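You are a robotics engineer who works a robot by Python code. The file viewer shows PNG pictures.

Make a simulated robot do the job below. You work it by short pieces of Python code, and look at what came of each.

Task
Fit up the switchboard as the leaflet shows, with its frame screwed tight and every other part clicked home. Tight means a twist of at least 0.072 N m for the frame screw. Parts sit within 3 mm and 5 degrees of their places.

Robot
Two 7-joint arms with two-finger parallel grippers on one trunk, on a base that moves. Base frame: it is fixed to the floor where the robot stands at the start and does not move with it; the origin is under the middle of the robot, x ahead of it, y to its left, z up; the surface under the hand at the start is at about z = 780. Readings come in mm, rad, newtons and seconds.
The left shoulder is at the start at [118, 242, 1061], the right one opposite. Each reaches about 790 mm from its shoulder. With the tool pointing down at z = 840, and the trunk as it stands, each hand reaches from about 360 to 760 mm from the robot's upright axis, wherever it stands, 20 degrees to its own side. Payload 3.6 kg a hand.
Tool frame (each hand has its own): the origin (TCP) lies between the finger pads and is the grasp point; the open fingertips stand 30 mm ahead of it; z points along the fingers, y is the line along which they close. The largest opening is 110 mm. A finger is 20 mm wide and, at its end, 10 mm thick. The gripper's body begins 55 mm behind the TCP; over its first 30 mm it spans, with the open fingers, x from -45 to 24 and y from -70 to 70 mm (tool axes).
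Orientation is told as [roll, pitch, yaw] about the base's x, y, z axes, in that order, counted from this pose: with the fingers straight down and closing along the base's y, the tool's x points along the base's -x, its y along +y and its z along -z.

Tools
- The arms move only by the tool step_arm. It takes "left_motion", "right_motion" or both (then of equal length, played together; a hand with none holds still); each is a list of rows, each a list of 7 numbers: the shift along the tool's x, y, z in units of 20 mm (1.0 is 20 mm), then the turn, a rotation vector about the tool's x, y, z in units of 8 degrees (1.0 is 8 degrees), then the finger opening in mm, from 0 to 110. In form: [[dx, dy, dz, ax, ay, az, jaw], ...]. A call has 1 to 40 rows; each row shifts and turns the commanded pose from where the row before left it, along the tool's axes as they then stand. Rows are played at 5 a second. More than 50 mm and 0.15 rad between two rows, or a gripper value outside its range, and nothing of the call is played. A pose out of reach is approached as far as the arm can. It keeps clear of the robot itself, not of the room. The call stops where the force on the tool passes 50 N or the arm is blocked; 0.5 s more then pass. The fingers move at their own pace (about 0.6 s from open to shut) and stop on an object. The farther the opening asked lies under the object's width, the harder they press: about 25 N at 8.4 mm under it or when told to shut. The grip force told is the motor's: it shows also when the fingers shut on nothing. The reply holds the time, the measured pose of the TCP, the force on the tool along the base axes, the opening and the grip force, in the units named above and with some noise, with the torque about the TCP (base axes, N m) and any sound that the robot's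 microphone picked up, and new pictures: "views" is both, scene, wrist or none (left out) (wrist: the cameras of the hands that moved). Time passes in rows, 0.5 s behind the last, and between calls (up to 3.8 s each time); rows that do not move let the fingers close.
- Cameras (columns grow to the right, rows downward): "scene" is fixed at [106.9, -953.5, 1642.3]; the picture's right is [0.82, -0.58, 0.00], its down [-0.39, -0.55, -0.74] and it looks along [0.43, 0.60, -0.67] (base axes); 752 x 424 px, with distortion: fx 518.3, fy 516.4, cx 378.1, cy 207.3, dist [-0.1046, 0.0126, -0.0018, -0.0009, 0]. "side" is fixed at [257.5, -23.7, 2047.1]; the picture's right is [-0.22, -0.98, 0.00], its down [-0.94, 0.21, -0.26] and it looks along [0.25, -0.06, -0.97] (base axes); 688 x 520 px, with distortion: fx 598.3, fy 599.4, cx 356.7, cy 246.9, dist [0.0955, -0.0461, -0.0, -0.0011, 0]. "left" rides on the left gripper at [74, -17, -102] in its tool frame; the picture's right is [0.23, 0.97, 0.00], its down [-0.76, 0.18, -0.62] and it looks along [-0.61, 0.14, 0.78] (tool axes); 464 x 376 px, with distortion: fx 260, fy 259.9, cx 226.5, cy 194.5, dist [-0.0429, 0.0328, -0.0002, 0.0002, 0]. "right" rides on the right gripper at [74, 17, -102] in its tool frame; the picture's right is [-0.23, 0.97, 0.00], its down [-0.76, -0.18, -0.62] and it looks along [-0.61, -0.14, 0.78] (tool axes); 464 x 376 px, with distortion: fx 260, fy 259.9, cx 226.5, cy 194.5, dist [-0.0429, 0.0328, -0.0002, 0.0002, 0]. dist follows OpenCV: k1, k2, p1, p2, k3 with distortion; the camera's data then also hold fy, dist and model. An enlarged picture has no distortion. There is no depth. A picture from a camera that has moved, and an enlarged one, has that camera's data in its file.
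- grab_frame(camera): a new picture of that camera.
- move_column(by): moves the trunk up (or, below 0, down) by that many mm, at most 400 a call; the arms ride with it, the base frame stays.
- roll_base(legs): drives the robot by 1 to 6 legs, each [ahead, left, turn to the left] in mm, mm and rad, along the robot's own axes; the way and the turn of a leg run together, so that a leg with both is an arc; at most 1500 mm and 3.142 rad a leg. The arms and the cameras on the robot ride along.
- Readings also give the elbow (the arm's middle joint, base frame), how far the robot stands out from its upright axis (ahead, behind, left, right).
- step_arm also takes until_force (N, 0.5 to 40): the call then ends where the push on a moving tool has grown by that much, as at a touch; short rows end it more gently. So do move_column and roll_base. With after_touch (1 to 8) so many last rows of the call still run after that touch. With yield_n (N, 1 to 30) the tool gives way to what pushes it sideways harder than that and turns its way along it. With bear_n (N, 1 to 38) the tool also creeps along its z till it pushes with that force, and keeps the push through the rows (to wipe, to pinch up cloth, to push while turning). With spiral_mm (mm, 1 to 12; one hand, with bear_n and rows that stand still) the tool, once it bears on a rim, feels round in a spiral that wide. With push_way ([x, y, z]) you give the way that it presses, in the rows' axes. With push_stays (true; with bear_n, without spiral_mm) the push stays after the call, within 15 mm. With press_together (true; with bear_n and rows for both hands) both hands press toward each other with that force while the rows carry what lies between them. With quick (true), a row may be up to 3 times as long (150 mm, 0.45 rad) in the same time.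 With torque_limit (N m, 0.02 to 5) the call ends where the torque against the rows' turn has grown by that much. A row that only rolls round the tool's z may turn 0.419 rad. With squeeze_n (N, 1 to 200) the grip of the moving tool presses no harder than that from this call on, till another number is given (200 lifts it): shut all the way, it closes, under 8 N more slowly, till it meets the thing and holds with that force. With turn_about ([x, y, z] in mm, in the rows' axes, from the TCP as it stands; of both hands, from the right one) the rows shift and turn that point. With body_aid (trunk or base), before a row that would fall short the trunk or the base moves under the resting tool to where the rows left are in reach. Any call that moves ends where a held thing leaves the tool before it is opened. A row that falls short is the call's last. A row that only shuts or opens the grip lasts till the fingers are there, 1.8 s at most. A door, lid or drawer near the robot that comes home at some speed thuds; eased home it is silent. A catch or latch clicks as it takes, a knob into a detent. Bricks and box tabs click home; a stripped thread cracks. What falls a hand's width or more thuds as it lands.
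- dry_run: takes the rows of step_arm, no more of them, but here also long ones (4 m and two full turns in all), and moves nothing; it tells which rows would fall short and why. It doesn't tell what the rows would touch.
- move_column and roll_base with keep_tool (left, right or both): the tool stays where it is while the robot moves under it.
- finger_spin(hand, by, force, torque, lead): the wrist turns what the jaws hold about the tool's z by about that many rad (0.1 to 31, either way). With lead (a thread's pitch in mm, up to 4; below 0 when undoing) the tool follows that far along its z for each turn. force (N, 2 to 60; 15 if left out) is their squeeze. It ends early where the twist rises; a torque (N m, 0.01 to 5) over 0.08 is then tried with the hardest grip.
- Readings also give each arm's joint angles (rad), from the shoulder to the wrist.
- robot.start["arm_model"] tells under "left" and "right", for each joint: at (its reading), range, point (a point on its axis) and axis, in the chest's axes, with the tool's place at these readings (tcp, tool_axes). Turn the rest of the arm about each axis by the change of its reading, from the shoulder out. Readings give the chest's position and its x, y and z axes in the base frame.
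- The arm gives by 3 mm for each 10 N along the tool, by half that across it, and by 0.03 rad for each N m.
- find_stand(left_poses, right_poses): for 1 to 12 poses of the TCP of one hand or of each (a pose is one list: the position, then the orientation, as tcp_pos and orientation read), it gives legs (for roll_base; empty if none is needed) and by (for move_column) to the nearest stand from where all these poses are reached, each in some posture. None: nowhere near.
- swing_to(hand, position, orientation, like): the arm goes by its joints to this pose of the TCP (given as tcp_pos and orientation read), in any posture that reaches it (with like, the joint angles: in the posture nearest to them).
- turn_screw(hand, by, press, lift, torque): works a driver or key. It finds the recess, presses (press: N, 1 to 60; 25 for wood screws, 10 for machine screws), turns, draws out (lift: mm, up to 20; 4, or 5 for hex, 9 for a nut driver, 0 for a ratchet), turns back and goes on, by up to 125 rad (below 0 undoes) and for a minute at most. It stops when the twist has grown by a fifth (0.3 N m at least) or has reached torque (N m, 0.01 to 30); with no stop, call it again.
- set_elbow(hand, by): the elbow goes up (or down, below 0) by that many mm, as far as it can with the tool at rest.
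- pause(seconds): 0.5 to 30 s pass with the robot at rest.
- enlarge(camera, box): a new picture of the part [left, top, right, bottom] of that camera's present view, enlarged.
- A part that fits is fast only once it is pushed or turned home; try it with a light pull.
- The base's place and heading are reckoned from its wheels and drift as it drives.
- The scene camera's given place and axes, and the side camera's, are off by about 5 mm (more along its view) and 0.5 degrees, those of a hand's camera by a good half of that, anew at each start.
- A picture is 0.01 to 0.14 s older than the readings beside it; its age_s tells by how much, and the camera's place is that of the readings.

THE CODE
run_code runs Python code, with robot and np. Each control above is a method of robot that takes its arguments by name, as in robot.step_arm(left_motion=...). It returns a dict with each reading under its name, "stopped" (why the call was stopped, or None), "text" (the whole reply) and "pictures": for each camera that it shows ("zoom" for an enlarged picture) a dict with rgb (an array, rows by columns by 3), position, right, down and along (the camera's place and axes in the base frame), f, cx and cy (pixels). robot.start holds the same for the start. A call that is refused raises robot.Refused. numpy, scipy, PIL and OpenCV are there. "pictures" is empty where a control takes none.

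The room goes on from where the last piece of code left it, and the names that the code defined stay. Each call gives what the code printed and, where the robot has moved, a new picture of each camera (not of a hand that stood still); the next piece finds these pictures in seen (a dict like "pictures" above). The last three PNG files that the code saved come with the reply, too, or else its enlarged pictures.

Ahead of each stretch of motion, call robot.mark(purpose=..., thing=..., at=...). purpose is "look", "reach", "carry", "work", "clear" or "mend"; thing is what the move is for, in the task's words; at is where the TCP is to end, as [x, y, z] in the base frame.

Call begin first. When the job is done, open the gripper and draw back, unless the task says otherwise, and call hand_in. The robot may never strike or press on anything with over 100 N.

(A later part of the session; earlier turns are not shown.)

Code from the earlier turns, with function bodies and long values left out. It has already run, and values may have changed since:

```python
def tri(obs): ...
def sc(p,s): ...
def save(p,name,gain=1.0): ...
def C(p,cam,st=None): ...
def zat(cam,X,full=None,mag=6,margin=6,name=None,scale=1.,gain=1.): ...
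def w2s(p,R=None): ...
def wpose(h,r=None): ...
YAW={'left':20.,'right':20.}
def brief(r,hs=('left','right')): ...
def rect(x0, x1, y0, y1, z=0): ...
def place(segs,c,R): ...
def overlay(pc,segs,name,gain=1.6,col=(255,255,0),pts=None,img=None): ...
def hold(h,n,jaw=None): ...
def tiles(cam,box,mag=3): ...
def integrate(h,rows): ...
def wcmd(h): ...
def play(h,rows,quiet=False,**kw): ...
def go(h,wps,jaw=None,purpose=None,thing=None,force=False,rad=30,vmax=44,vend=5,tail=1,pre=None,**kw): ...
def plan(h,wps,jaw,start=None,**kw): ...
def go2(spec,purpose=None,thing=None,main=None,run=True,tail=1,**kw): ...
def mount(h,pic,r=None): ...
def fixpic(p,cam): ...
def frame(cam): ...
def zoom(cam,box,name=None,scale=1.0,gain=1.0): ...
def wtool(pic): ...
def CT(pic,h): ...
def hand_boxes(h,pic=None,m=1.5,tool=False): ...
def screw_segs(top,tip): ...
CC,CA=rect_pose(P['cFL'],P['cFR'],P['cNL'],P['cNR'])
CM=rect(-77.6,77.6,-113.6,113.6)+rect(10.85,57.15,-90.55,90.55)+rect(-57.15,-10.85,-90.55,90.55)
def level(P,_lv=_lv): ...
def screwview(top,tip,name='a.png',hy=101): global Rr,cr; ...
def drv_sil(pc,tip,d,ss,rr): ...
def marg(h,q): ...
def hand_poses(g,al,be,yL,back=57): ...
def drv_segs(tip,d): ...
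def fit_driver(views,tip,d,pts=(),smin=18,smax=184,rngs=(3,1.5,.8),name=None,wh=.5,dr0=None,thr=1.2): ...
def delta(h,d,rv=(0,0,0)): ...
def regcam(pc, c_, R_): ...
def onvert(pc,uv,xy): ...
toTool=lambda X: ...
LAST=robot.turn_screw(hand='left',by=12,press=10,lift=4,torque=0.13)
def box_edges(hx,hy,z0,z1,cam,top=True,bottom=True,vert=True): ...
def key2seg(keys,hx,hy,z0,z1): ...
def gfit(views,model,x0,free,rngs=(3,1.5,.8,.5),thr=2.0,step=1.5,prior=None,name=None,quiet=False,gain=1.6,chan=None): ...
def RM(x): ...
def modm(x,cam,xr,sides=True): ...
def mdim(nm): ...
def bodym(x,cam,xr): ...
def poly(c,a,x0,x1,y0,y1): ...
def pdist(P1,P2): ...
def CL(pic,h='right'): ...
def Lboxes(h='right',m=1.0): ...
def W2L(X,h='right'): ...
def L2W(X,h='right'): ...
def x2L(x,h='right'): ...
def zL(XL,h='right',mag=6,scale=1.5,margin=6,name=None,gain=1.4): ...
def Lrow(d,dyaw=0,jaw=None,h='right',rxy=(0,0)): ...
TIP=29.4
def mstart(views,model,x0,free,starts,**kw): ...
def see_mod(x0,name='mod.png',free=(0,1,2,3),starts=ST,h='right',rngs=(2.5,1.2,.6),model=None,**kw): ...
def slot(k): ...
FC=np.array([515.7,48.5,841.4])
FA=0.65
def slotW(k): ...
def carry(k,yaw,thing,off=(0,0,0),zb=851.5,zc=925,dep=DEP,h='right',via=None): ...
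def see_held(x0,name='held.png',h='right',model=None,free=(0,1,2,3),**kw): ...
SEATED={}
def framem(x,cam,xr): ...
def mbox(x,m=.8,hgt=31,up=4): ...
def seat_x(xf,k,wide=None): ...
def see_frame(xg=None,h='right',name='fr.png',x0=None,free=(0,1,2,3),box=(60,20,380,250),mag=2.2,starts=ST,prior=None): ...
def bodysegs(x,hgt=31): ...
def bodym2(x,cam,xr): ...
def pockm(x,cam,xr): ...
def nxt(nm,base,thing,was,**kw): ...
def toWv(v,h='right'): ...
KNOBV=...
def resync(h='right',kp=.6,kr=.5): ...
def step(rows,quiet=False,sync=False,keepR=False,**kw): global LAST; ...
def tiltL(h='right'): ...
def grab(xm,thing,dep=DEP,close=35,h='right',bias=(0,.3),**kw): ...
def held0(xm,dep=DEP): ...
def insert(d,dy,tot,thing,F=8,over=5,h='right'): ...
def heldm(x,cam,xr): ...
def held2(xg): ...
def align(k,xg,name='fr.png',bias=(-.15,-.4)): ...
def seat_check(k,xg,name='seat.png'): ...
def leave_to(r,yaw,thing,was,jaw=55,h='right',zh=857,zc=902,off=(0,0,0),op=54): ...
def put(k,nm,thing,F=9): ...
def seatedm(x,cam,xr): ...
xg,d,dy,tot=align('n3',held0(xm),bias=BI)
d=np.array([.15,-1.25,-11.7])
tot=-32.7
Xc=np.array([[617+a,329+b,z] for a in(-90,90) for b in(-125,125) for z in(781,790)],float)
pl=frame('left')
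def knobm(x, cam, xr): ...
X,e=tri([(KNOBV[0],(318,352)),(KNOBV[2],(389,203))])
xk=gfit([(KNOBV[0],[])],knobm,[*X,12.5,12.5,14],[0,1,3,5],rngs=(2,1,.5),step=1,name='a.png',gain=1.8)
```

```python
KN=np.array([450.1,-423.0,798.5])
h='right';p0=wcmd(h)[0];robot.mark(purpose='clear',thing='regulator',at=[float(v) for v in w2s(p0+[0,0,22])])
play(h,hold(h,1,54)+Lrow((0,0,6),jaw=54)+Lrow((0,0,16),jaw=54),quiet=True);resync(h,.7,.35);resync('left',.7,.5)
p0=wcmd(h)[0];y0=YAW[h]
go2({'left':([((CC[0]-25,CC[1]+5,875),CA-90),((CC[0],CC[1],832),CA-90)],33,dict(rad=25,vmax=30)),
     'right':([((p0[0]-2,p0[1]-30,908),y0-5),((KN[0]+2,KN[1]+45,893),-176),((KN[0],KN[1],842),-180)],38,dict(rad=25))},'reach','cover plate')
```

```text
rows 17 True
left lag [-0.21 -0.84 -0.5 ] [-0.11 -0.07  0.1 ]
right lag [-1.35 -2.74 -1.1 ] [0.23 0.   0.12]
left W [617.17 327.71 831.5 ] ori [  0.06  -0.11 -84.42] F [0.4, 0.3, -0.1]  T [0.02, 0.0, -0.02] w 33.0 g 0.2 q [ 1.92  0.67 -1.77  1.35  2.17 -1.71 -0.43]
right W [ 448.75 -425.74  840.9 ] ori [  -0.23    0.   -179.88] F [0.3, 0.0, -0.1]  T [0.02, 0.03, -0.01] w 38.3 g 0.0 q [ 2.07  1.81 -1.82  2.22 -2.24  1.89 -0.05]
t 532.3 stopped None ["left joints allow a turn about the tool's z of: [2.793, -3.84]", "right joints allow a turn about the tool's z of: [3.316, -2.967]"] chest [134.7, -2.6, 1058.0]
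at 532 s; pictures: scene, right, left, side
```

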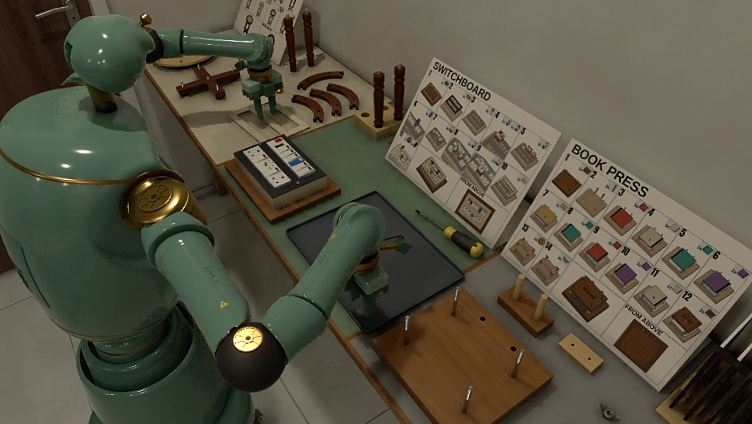

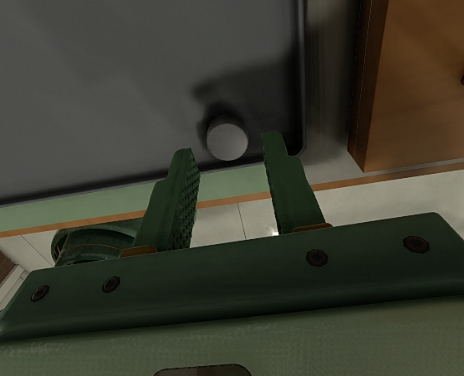

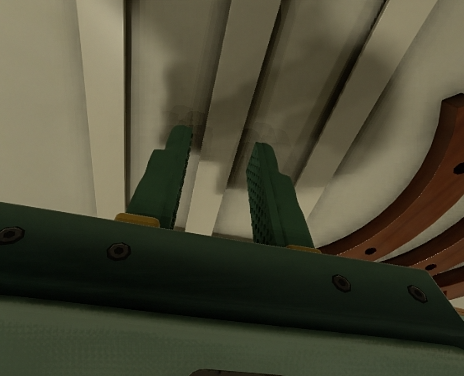

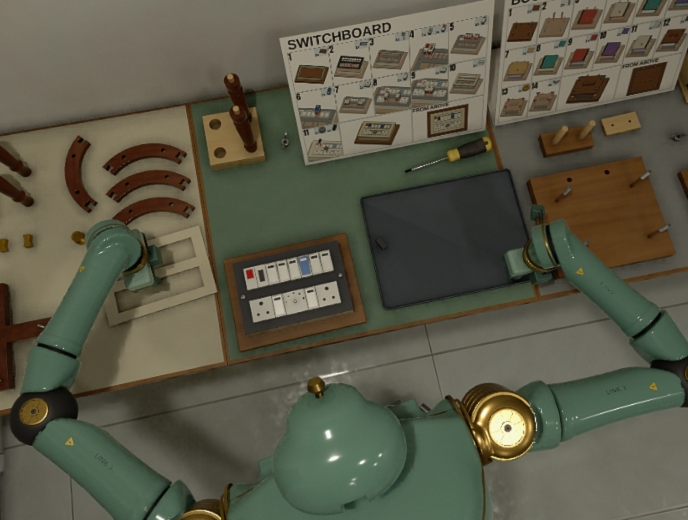

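```python
def coverm(x,cam,xr): return place(CM,x[:3],RM(x))
xc0=x2L(np.r_[CC,CA,0,0],'left');print(xc0.round(2))
TL=[CL(sc(t,1.4),'left') for t in tiles('left',(70,0,440,250),2.2)]
VL=[(t,Lboxes('left')) for t in TL]
xc=mstart(VL,coverm,xc0,[0,1,2,3],[(0,0),(1.5,0),(-1.5,0)],rngs=(2,1,.5),prior=[5,1,3,3])
xc6=gfit(VL,coverm,xc,range(6),rngs=(.6,.4),prior=[5,1,3,3,3,3])
v=zL(np.array([[-62,30,-44],[62,30,-44],[-62,-20,-44],[62,-20,-44]]),'left',scale=2.2)
overlay(v,coverm(xc6,0,0),'a.png',1.7)
v2=CL(zoom('left',[150,170,330,260],'b.png',2.2,1.8),'left')
Xb=np.array([[515+a,48+b,z] for a in(-80,80) for b in(-116,116) for z in(835,852)],float)
bs=C(zat('side',Xb,scale=1.6,name='c.png'),'side');bc=C(zat('scene',Xb,scale=1.6),'scene')
```

```text
[  0.24   0.91 -44.16  -0.1    0.11   0.06]
gfit [  0.04   0.91 -43.33  -0.11   0.11   0.06] n 757 med 0.088 inl 0.96
gfit [ -0.05   0.91 -43.35  -0.16   0.14  -0.18] n 746 med 0.034 inl 0.95
at 532 s; pictures: a.png, b.png, c.png
```

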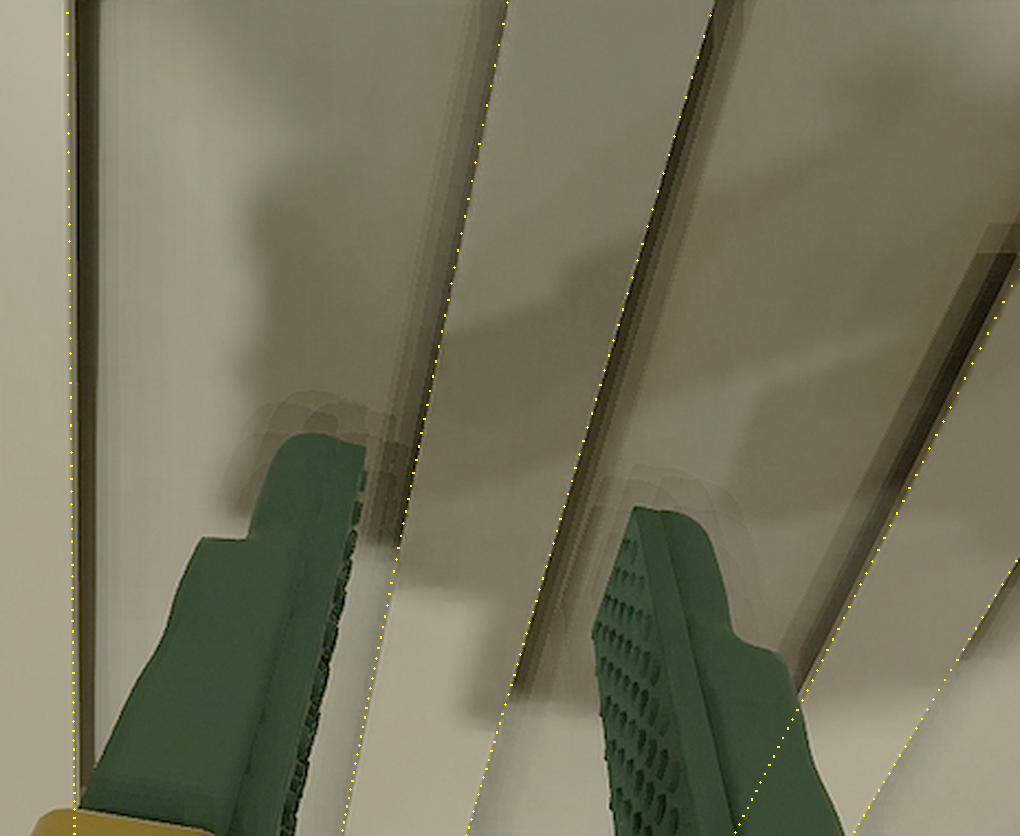

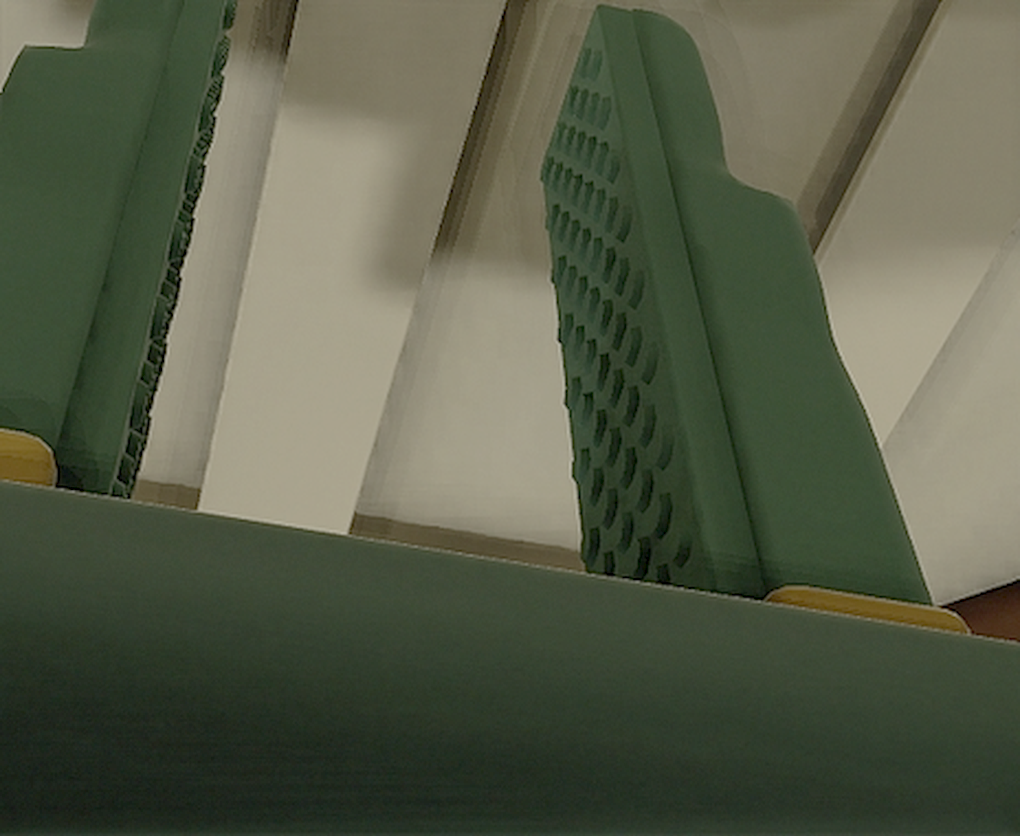

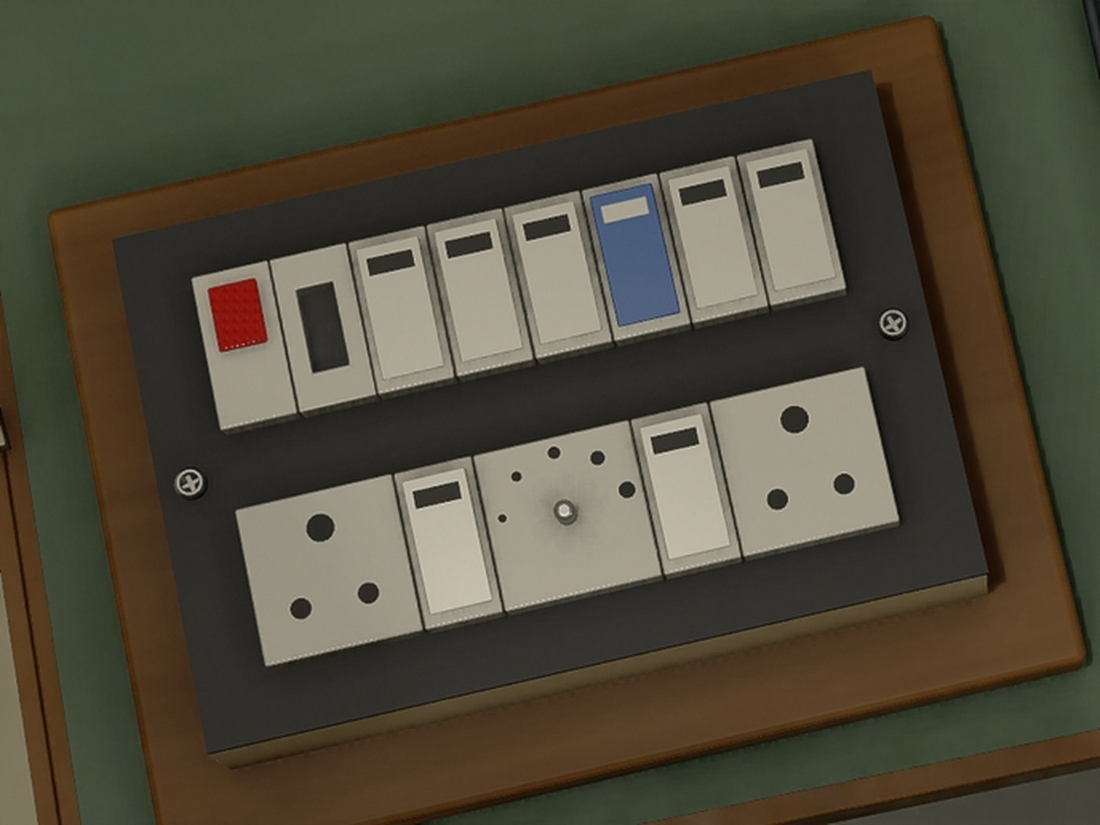

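```python
def marks(v,lines,name,gain=1.8):
    o=None
    for sg,col in lines: o=overlay(v,sg,None,gain,col=col,img=o)
    o.save(name)
def cl(x,z,y0,y1): return place([(np.array([x,y0,z]),np.array([x,y1,z]))],xc6[:3],RM(xc6))
v=zL(np.array([[50,-25,-44],[64,-25,-44],[50,-45,-44],[64,-45,-44]]),'left',scale=2)
marks(v,[(cl(57.15,0,-60,0),(255,255,0)),(cl(57.15,-2,-60,0),(255,0,0)),(cl(57.15,-4,-60,0),(0,255,255)),(cl(57.15,-6,-60,0),(0,0,255))],'a.png')
w=LAST['left_grip_width']/2
v=zL(np.array([[-w-6,10,-30],[w+6,10,-30],[w,-10,-30]]),'left',scale=2)
def tipseg(z): return [(np.array([w,10,z]),np.array([w,-10,z])),(np.array([w,10,z]),np.array([w+8,10,z])),(np.array([-w,10,z]),np.array([-w-8,10,z])),(np.array([w,10,z]),np.array([w,10,z+15])),(np.array([-w,10,z]),np.array([-w,10,z+15]))]
marks(v,[(tipseg(-29.4),(255,255,0))],'b.png');VTL=v
w=LAST['right_grip_width']/2
v=zL(np.array([[-w-6,10,-30],[w+6,10,-30],[-w,-10,-30]]),'right',scale=2);VTR=v
marks(v,[(tipseg(-29.4)+[(np.array([-w,10,-29.4]),np.array([-w,-10,-29.4]))],(255,255,0))],'c.png',2.2)
```

```text
at 532 s; pictures: a.png, b.png, c.png
```

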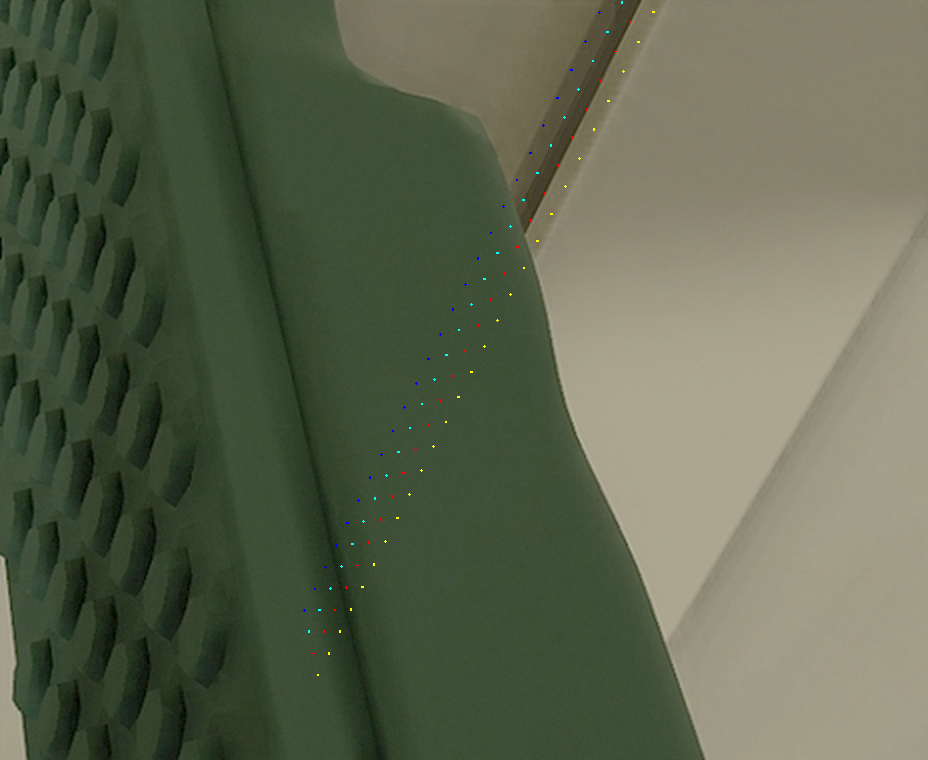

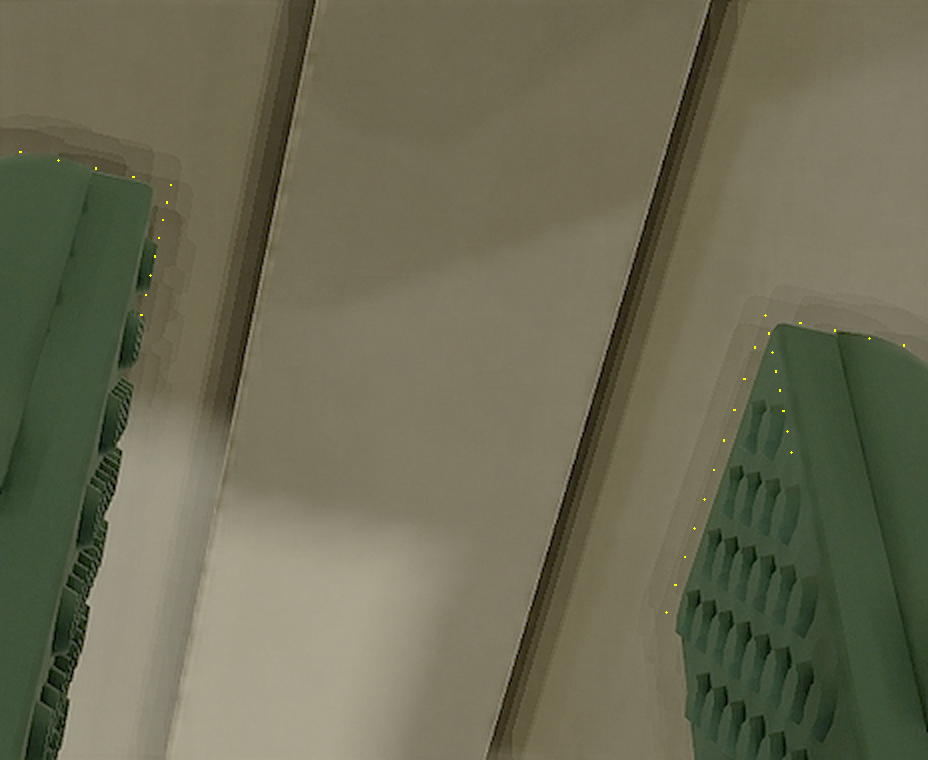

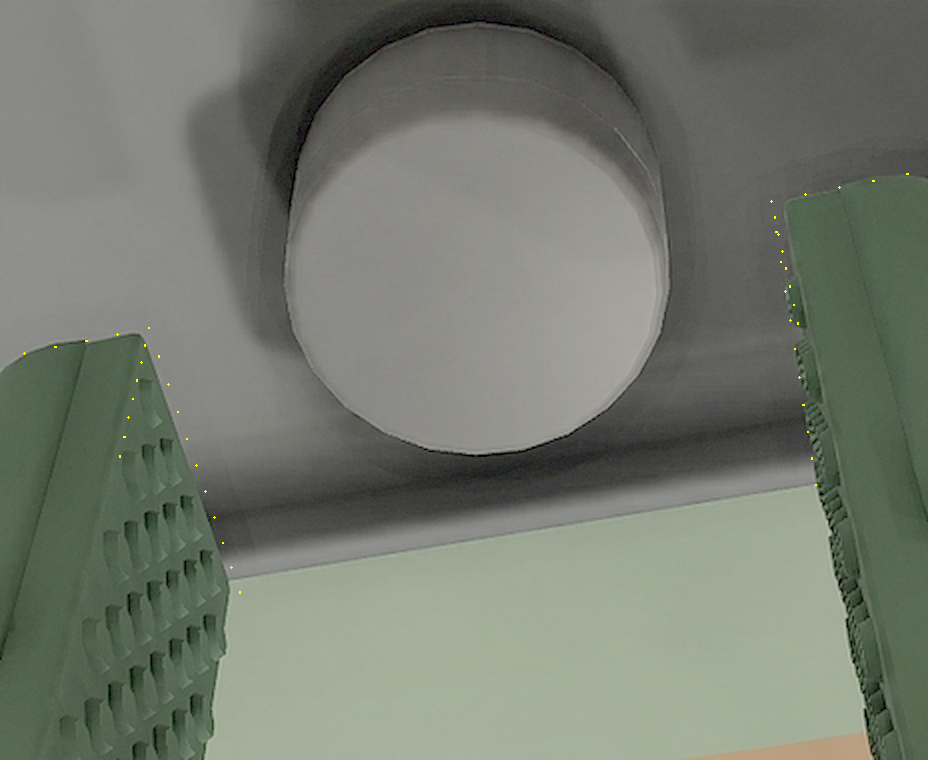

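```python
h='left';resync(h)
dz=xc6[2]+TIP-2.7
robot.mark(purpose='reach',thing='cover plate',at=[float(v) for v in w2s(L2W([0,.9,dz],h))])
play(h,Lrow((0,.9,dz*.45),-.13,h=h)+Lrow((0,0,dz*.38),h=h)+Lrow((0,0,dz*.17),h=h)+hold(h,1))
def see_cover(x0,h='left',box=(40,0,460,250),free=range(6),prior=[5,.3,3,3,3,3],extra=(),starts=[(0,0)]):
    T=[CL(sc(t,1.4),h) for t in tiles(h,box,2.2)];V=[(t,Lboxes(h)+list(extra)) for t in T];see_cover.V=V
    return mstart(V,coverm,x0,list(free),starts,rngs=(1.5,.8,.5),prior=prior)
xc=see_cover(np.r_[0,0,-26.7,0,xc6[4:6]])
v=zL(np.array([[-30,15,-28],[30,15,-28],[-30,-15,-28],[30,-15,-28]]),'left',scale=2);overlay(v,coverm(xc,0,0),'a.png',1.8)
```

```text
left lag [-0.3   1.08  0.35] [-0.05 -0.03  0.18]
left W [616.87 330.01 815.4 ] ori [  0.06  -0.11 -84.42] F [0.1, -0.1, -0.5]  T [0.02, 0.04, -0.03] w 33.0 g 0.0 q [ 1.86  0.66 -1.77  1.32  2.13 -1.66 -0.46]
t 533.5 stopped None ["left joints allow a turn about the tool's z of: [2.618, -3.84]"] chest [130.0, -3.6, 1064.9]
gfit [  0.71  -0.   -26.56  -0.18   0.18  -0.12] n 588 med 0.036 inl 0.97
at 534 s; pictures: scene, left, side, a.png
```

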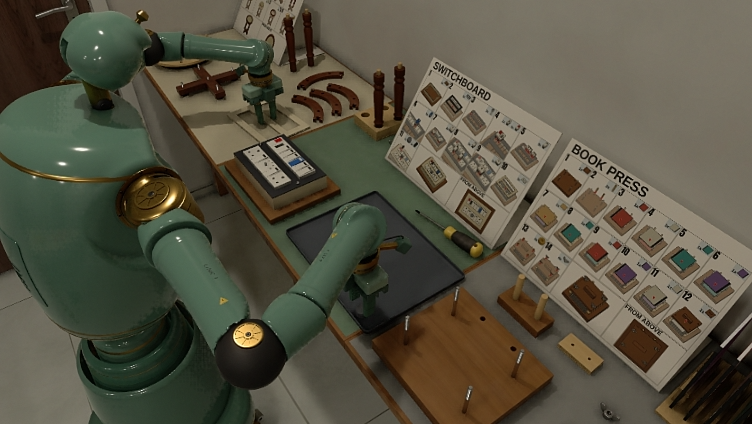

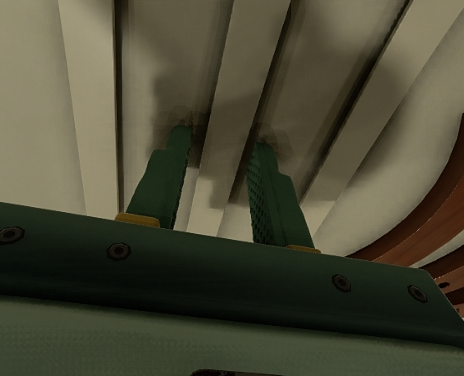

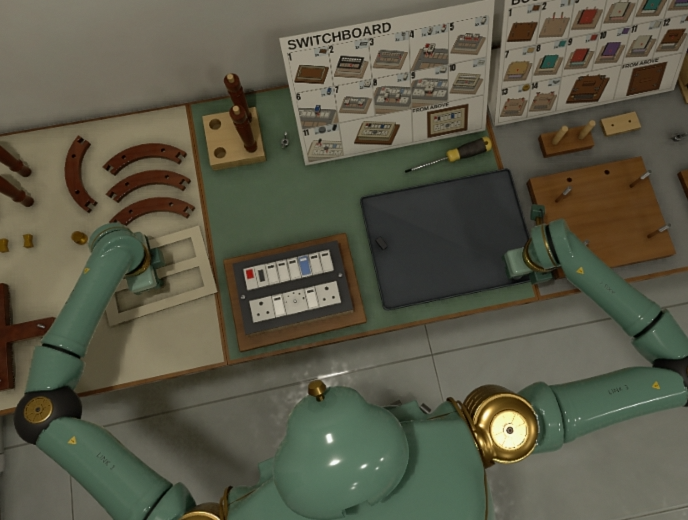

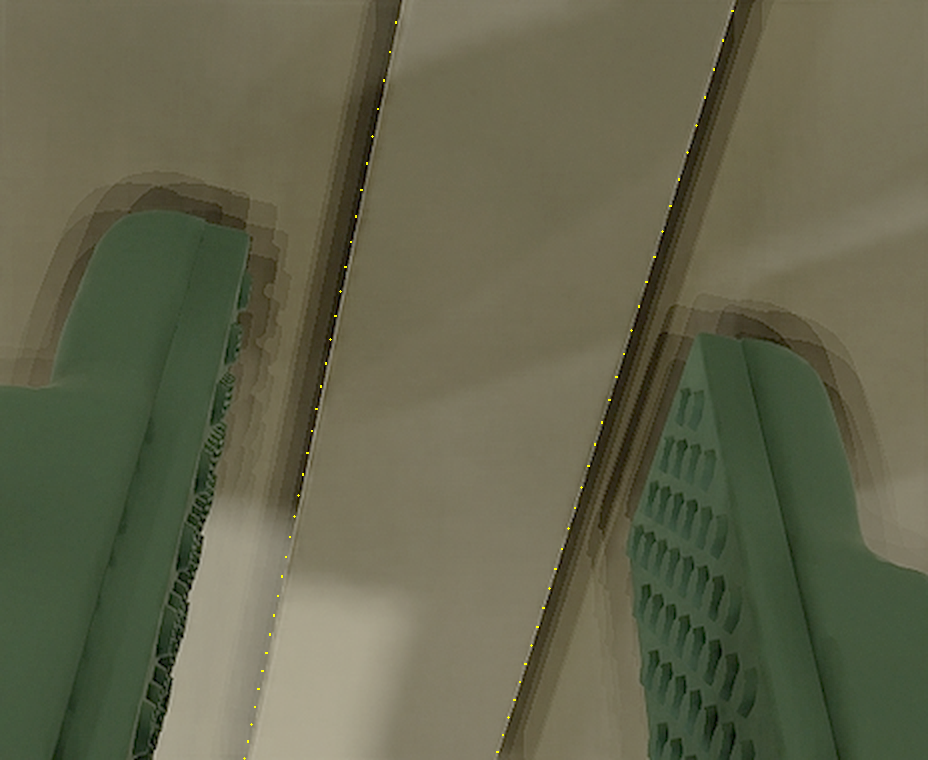

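```python
robot.mark(purpose='carry',thing='cover plate',at=[float(v) for v in w2s(L2W([0,0,24],h))])
play(h,Lrow((.5,0,0),-.1,jaw=26,h=h)+hold(h,2,10),quiet=True);brief(LAST,[h])
if 17<LAST['left_grip_width']<23:
    play(h,Lrow((0,0,2),h=h)+Lrow((0,0,5),h=h)+Lrow((0,0,8),h=h)+Lrow((0,0,9),h=h)+hold(h,2))
    xc=see_cover(np.r_[0,0,-26.6,0,xc[4:6]])
    zat('scene',np.array([[617+a,329+b,z] for a in(-90,90) for b in(-125,125) for z in(781,830)],float),name='b.png',scale=1.5,gain=1.2)
```

```text
left W [617.67 330.11 814.7 ] ori [ -0.06  -0.06 -84.88] F [0.1, -0.2, 1.2] [0.35, 0.0, 1.92] T [0.04, -0.19, 0.04] w 20.7 g 24.6 q [ 1.86  0.66 -1.76  1.31  2.13 -1.66 -0.48]
t 534.4 stopped None ["left joints allow a turn about the tool's z of: [2.618, -3.84]"] chest [129.9, -3.8, 1064.9]
left lag [ 0.81 -0.29 -0.65] [-0.02  0.2  -0.18]
left W [618.47 328.71 838.4 ] ori [ -0.17  -0.06 -84.88] F [-0.3, 0.1, -0.9] [-0.08, 0.07, -0.79] T [0.0, 0.0, 0.02] w 20.7 g 24.7 q [ 1.9   0.66 -1.76  1.32  2.17 -1.72 -0.45]
t 535.9 stopped None ["left joints allow a turn about the tool's z of: [2.793, -3.84]"] chest [130.1, -3.7, 1064.9]
gfit [ -0.38  -0.   -26.79  -0.18   0.2   -0.17] n 517 med 0.036 inl 0.96
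at 536 s; pictures: scene, left, side, b.png
```

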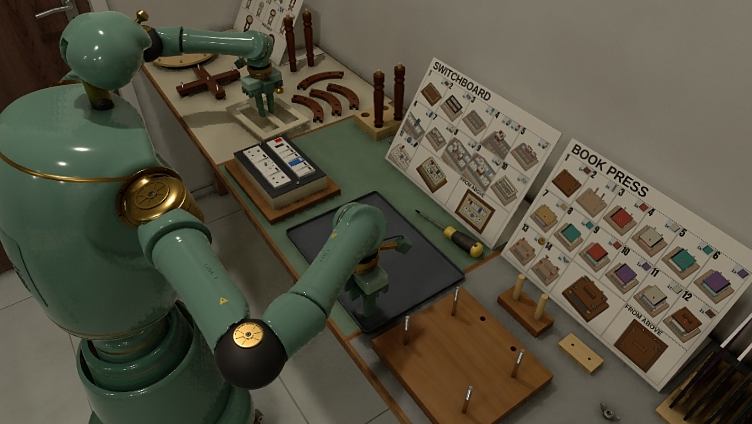

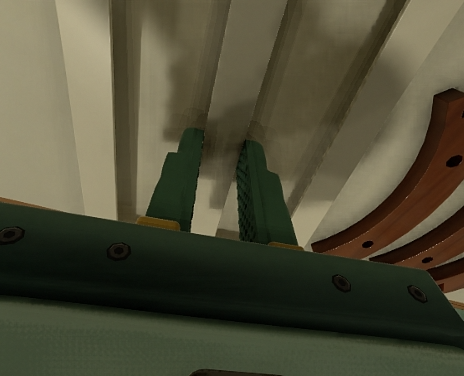

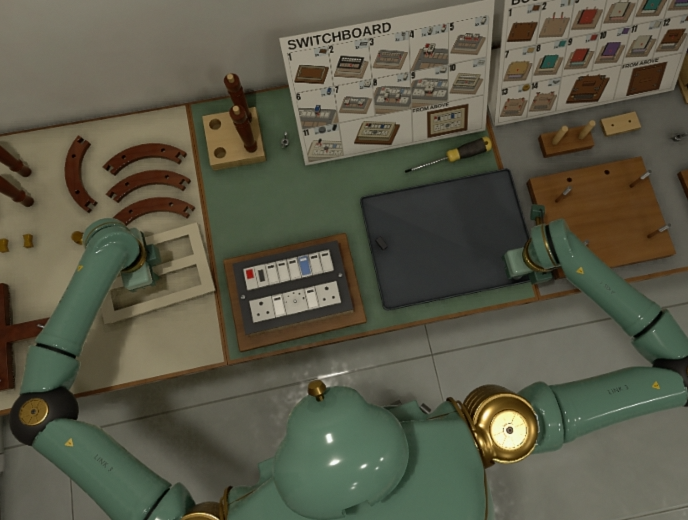

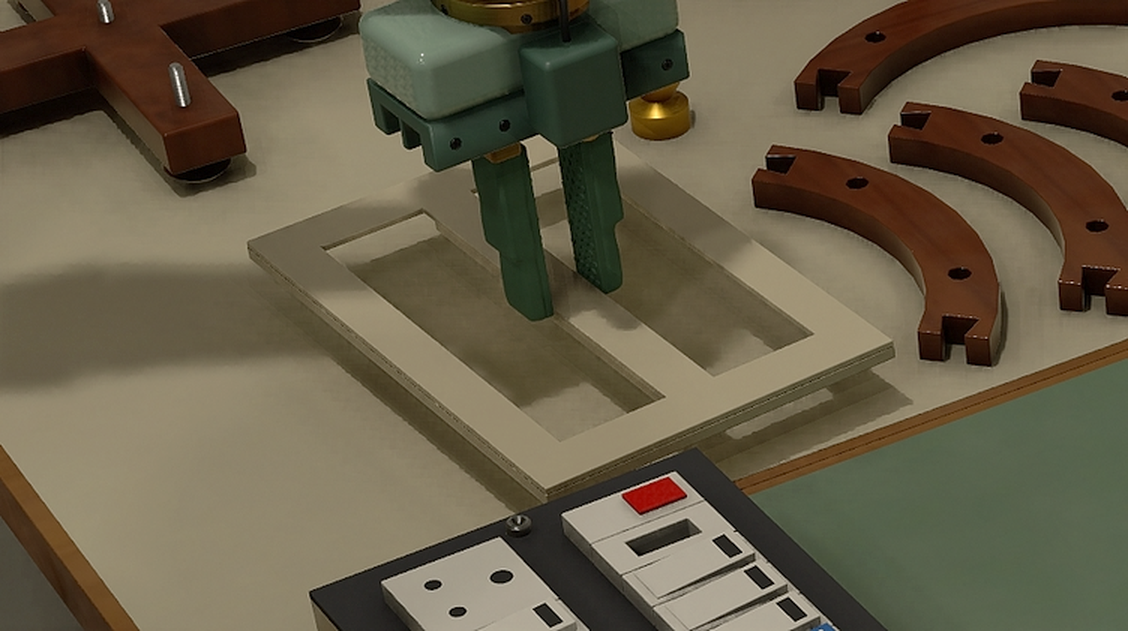

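```python
resync(h);p0=wcmd(h)[0];y0=YAW[h];t=FC+[.38,0,0]
go(h,[((p0[0],p0[1],905),None),((p0[0]-25,p0[1]-65,914),y0-1),((t[0]+3,t[1]+10,912),FA-90+.18),((t[0],t[1],886),FA-90+.18)],None,'carry','cover plate',rad=22,vmax=32,tail=2)
Xb=np.array([[515+a,48+b,z] for a in(-85,85) for b in(-120,120) for z in(835,862)],float)
cs=C(zat('side',Xb,scale=1.6,name='a.png',gain=1.3),'side');cc=C(zat('scene',Xb,scale=1.6,name='b.png',gain=1.3),'scene')
```

```text
rows 16
left lag [1.07 0.16 0.9 ] [ 0.17 -0.05 -0.01]
left W [517.15  48.66 886.9 ] ori [  0.06   0.17 -89.18] F [0.0, 0.1, -0.7] [-0.04, 0.04, -1.47] T [-0.01, 0.03, -0.01] w 20.7 g 25.1 q [ 2.08  0.2  -1.79  1.69  2.28 -1.65  0.24]
t 539.3 stopped None ["left joints allow a turn about the tool's z of: [3.84, -3.491]"] chest [130.3, -3.7, 1065.6]
at 539 s; pictures: scene, left, side, a.png, b.png
```

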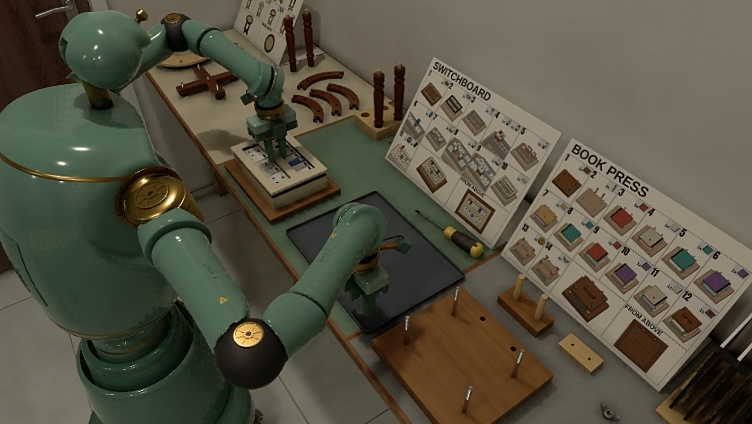

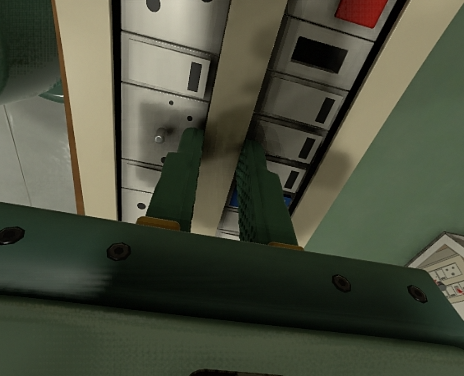

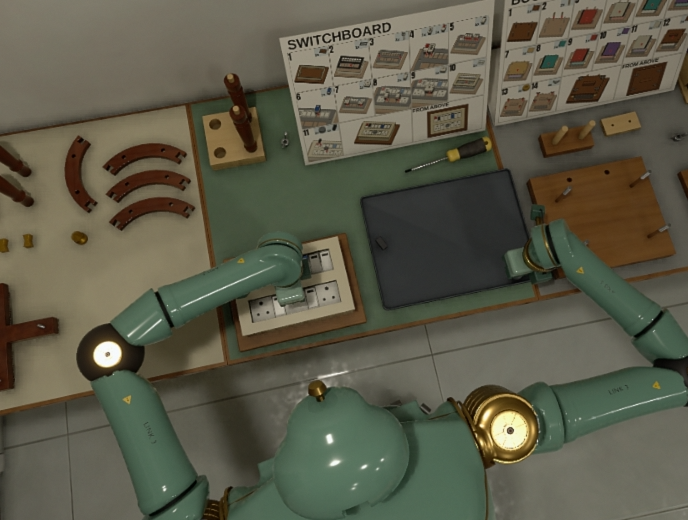

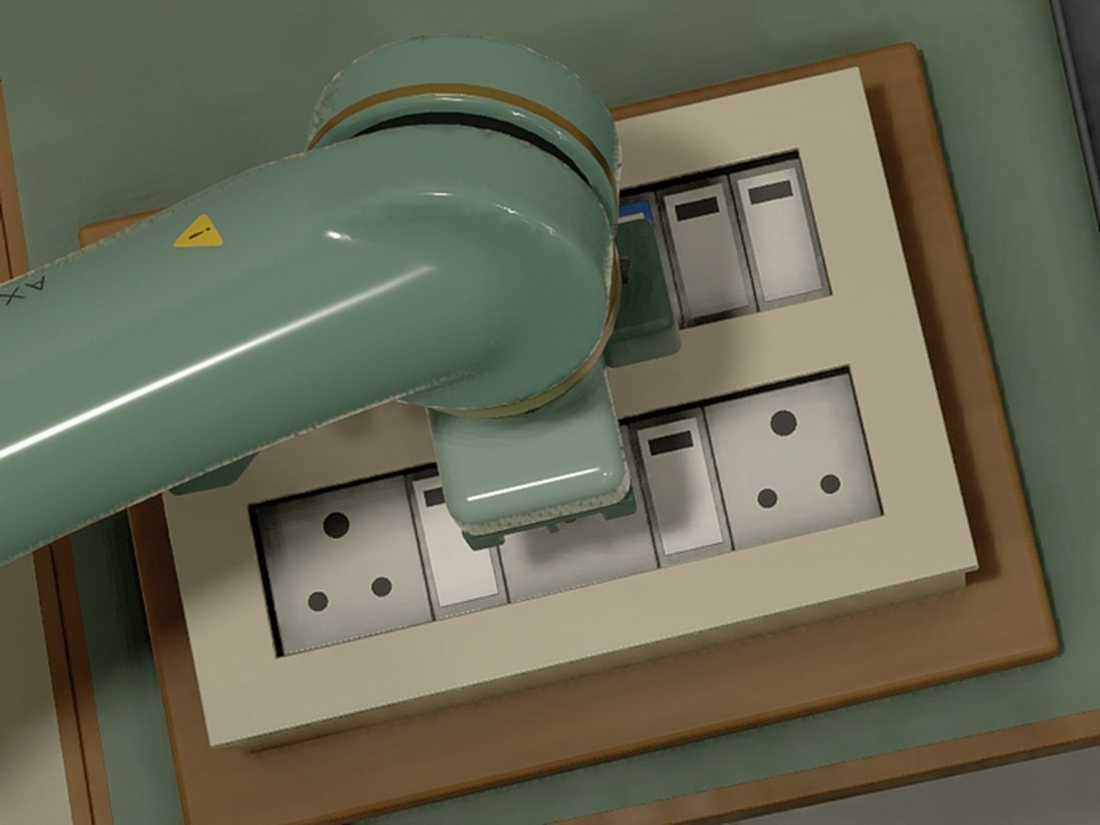

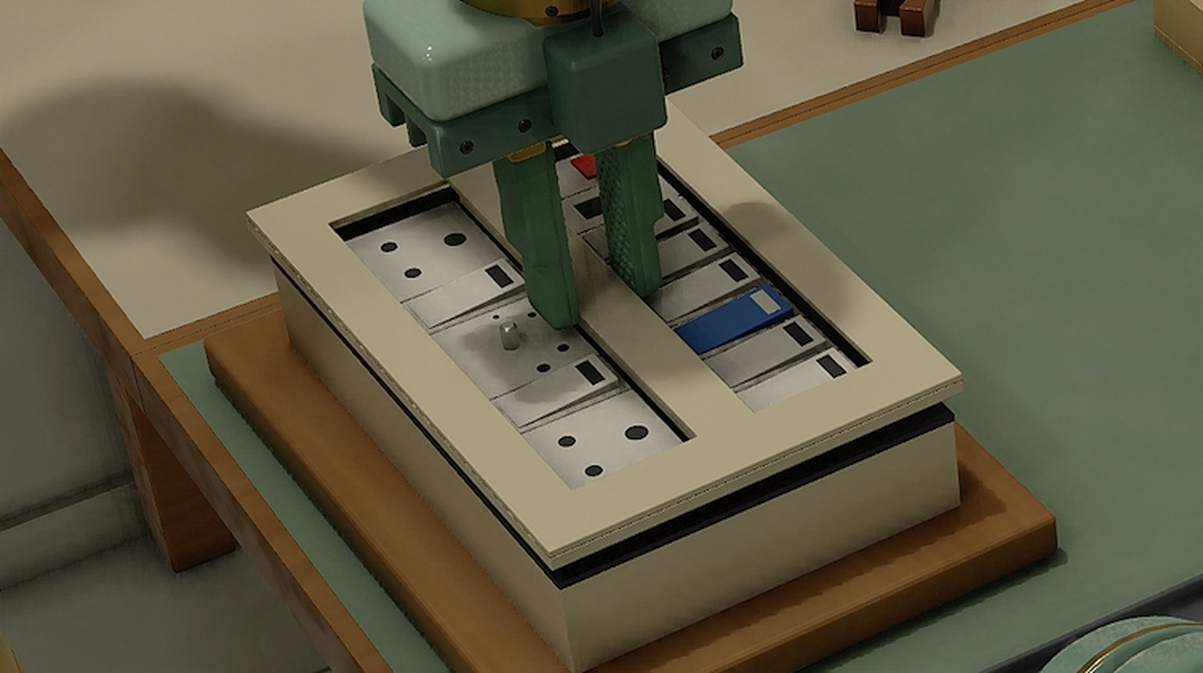

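```python
def boardm(x,cam,xr):
    sg=rect(-75,75,-111,111,0)
    cl_=RM(xr).T@(cam-xr[:3])
    for cx in(33.9,-33.9):
        k=box_edges(22.5,89.75,0,8,cl_-[cx,0,0],bottom=False,vert=False)
        sg+=[(a+[cx,0,0],b+[cx,0,0]) for a,b in key2seg(k,22.5,89.75,0,8)]
    return place(sg,x[:3],RM(x))
xb=gfit([(bs,[]),(bc,[])],boardm,np.r_[FC,FA,0,0],range(6),rngs=(1.2,.7,.5))
xbs=gfit([(bs,[])],boardm,xb,[0,1,3],rngs=(.7,.5),name='a.png');xbc=gfit([(bc,[])],boardm,xb,[0,1,3],rngs=(.7,.5))
def cover_vs_board(x0,names=True,arm=True):
    Xb=np.array([[515+a,48+b,z] for a in(-85,85) for b in(-120,120) for z in(835,862)],float)
    s_=regcam(C(zat('side',Xb,scale=1.6),'side'),xbs[:3],RM(xbs));c_=regcam(C(zat('scene',Xb,scale=1.6),'scene'),xbc[:3],RM(xbc))
    def bx(x):
        p,R=wpose('left');o=[(RM(x).T@(p_-x[:3]),RM(x).T@R_,a,b) for p_,R_,a,b in hand_boxes('left',m=3)]
        o.append((RM(x).T@(p-x[:3]),RM(x).T@R,np.array([-65,-60,-300.]),np.array([110,60,-55.])));return o
    V=[(s_,bx(xbs)),(c_,bx(xbc))];cover_vs_board.V=V
    x=mstart(V,coverm,x0,range(6),[(0,0),(1.5,0),(-1.5,0),(0,1.5),(0,-1.5)],rngs=(2,1,.6),name='c%d.png' if names else None)
    return x
xcb=cover_vs_board(np.r_[1,0,18.5,0,0,0])
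for v_ in cover_vs_board.V: gfit([v_],coverm,xcb,[0,1,3],rngs=(.6,.4))
```

```text
gfit [516.43  48.69 841.09   0.37  -0.12   0.31] n 1709 med 0.104 inl 0.72
gfit [516.34  48.68 841.09   0.33  -0.12   0.31] n 1003 med 0.115 inl 0.79
gfit [516.46  48.66 841.09   0.37  -0.12   0.31] n 756 med 0.082 inl 0.71
gfit [-0.93  0.27 17.88  0.46  0.46 -0.6 ] n 1241 med 0.093 inl 0.78
gfit [-0.73  0.26 17.88  0.42  0.46 -0.6 ] n 438 med 0.037 inl 0.77
gfit [-0.96  0.32 17.88  0.48  0.46 -0.6 ] n 791 med 0.072 inl 0.86
at 539 s; pictures: a.png, c0.png, c1.png
```

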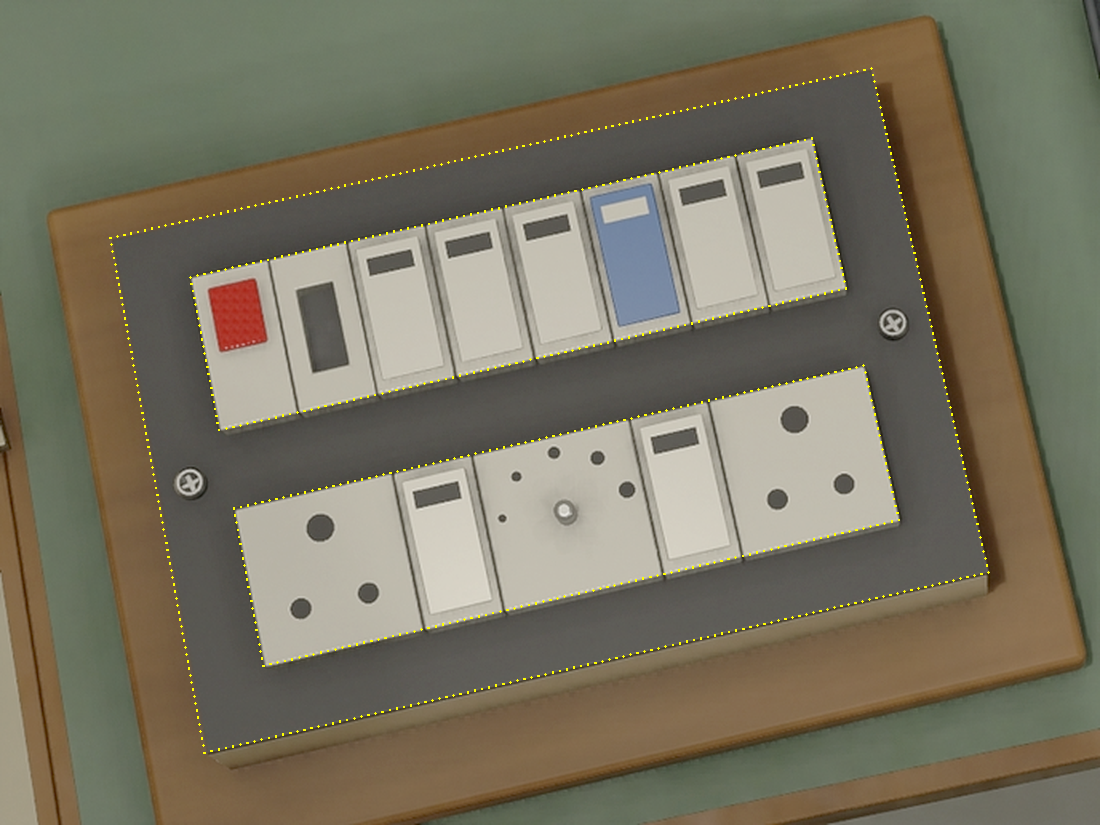

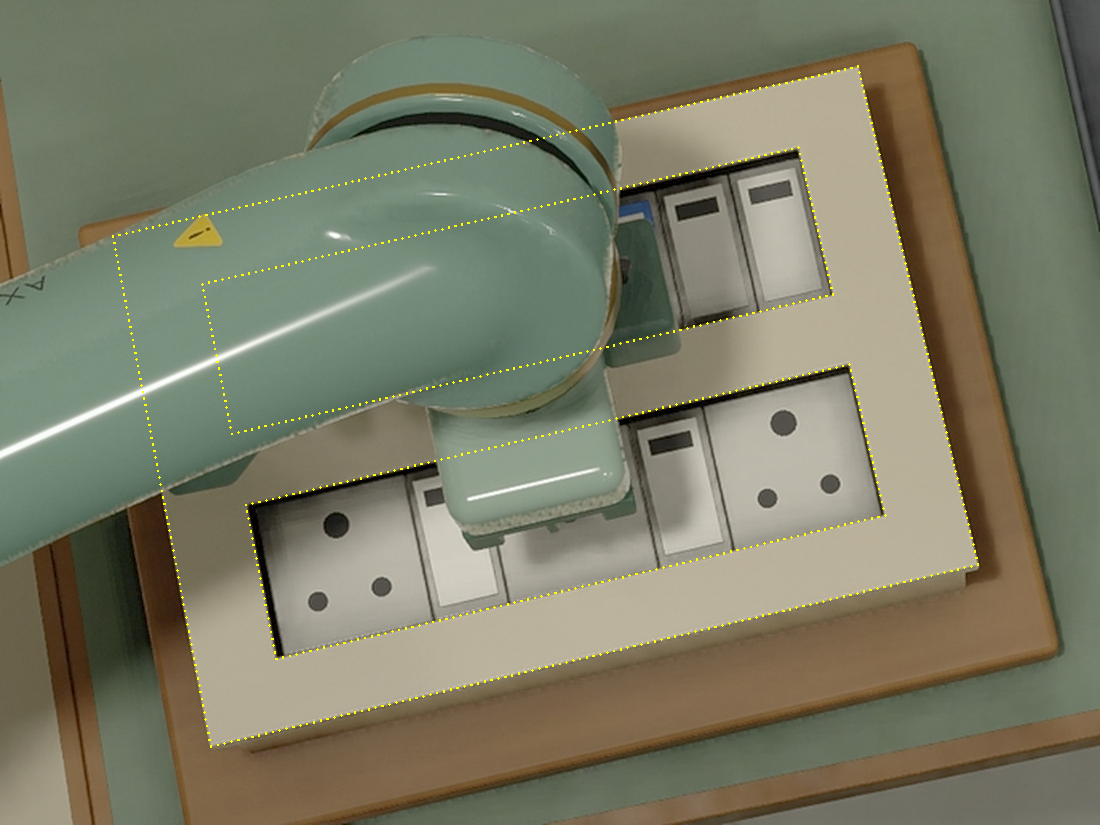

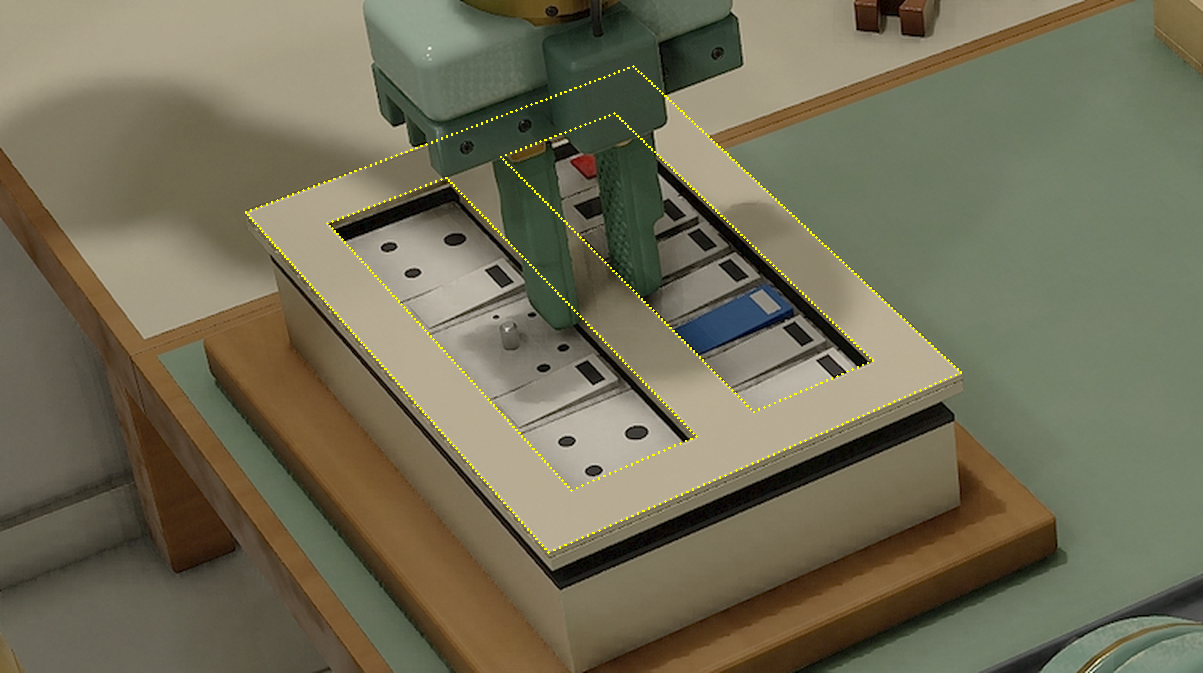

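```python
xc=see_cover(xc)
def cboxes(x,m=.7):
    B=[((-10.85-m,-114,-2-m),(10.85+m,114,m)),((57.15-m,-114,-2-m),(80,114,m)),((-80,-114,-2-m),(-57.15+m,114,m)),((-80,90.55-m,-2-m),(80,115,m)),((-80,-115,-2-m),(80,-90.55+m,m))]
    return [(np.array(x[:3]),RM(x),np.array(a,float),np.array(b,float)) for a,b in B]
def rowsm(x,cam,xr):
    # outer ends of the modules and the middle of the gaps between them, plus the fuse pocket
    sg=[]
    for cx in(33.9,-33.9):
        for s in(1,-1): sg.append((np.array([cx+s*22.5,-89,8]),np.array([cx+s*22.5,89,8])))
    sg+=rect(33.9-12.22,33.9+12.22,56.25-5.3,56.25+5.3,8)
    return place(sg,x[:3],RM(x))
def board_in_L(xc,x0):
    V=[(t,b+cboxes(xc)) for t,b in see_cover.V]
    return mstart(V,rowsm,x0,range(6),[(0,0),(1,0),(-1,0),(0,1),(0,-1)],rngs=(1.5,.8,.5),prior=[3,3,3,1,.5,.5]),V
x0=np.r_[xc[:3]-RM(xc)@xcb[:3],xc[3]-xcb[3],xc[4:6]-xcb[4:6]*.5];print(x0.round(2))
xbl,V=board_in_L(xc,x0)
print('cover in board',(RM(xbl).T@(xc[:3]-xbl[:3])).round(2),(xc[3:6]-xbl[3:6]).round(2))
v=CL(zoom('left',[90,0,400,250],None,2.2),'left');o=overlay(v,coverm(xc,0,0),None,1.8);overlay(v,rowsm(xbl,0,0),'a.png',col=(0,255,255),img=o)
```

```text
gfit [ -0.38  -0.   -26.74  -0.1    0.04  -0.13] n 581 med 0.023 inl 0.97
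[  0.59  -0.26 -44.61  -0.56  -0.19   0.17]
gfit [  0.07   0.17 -43.77  -0.37  -0.34   0.08] n 268 med 0.033 inl 0.98
cover in board [-0.48 -0.28 17.03] [ 0.27  0.39 -0.21]
at 539 s; pictures: a.png
```

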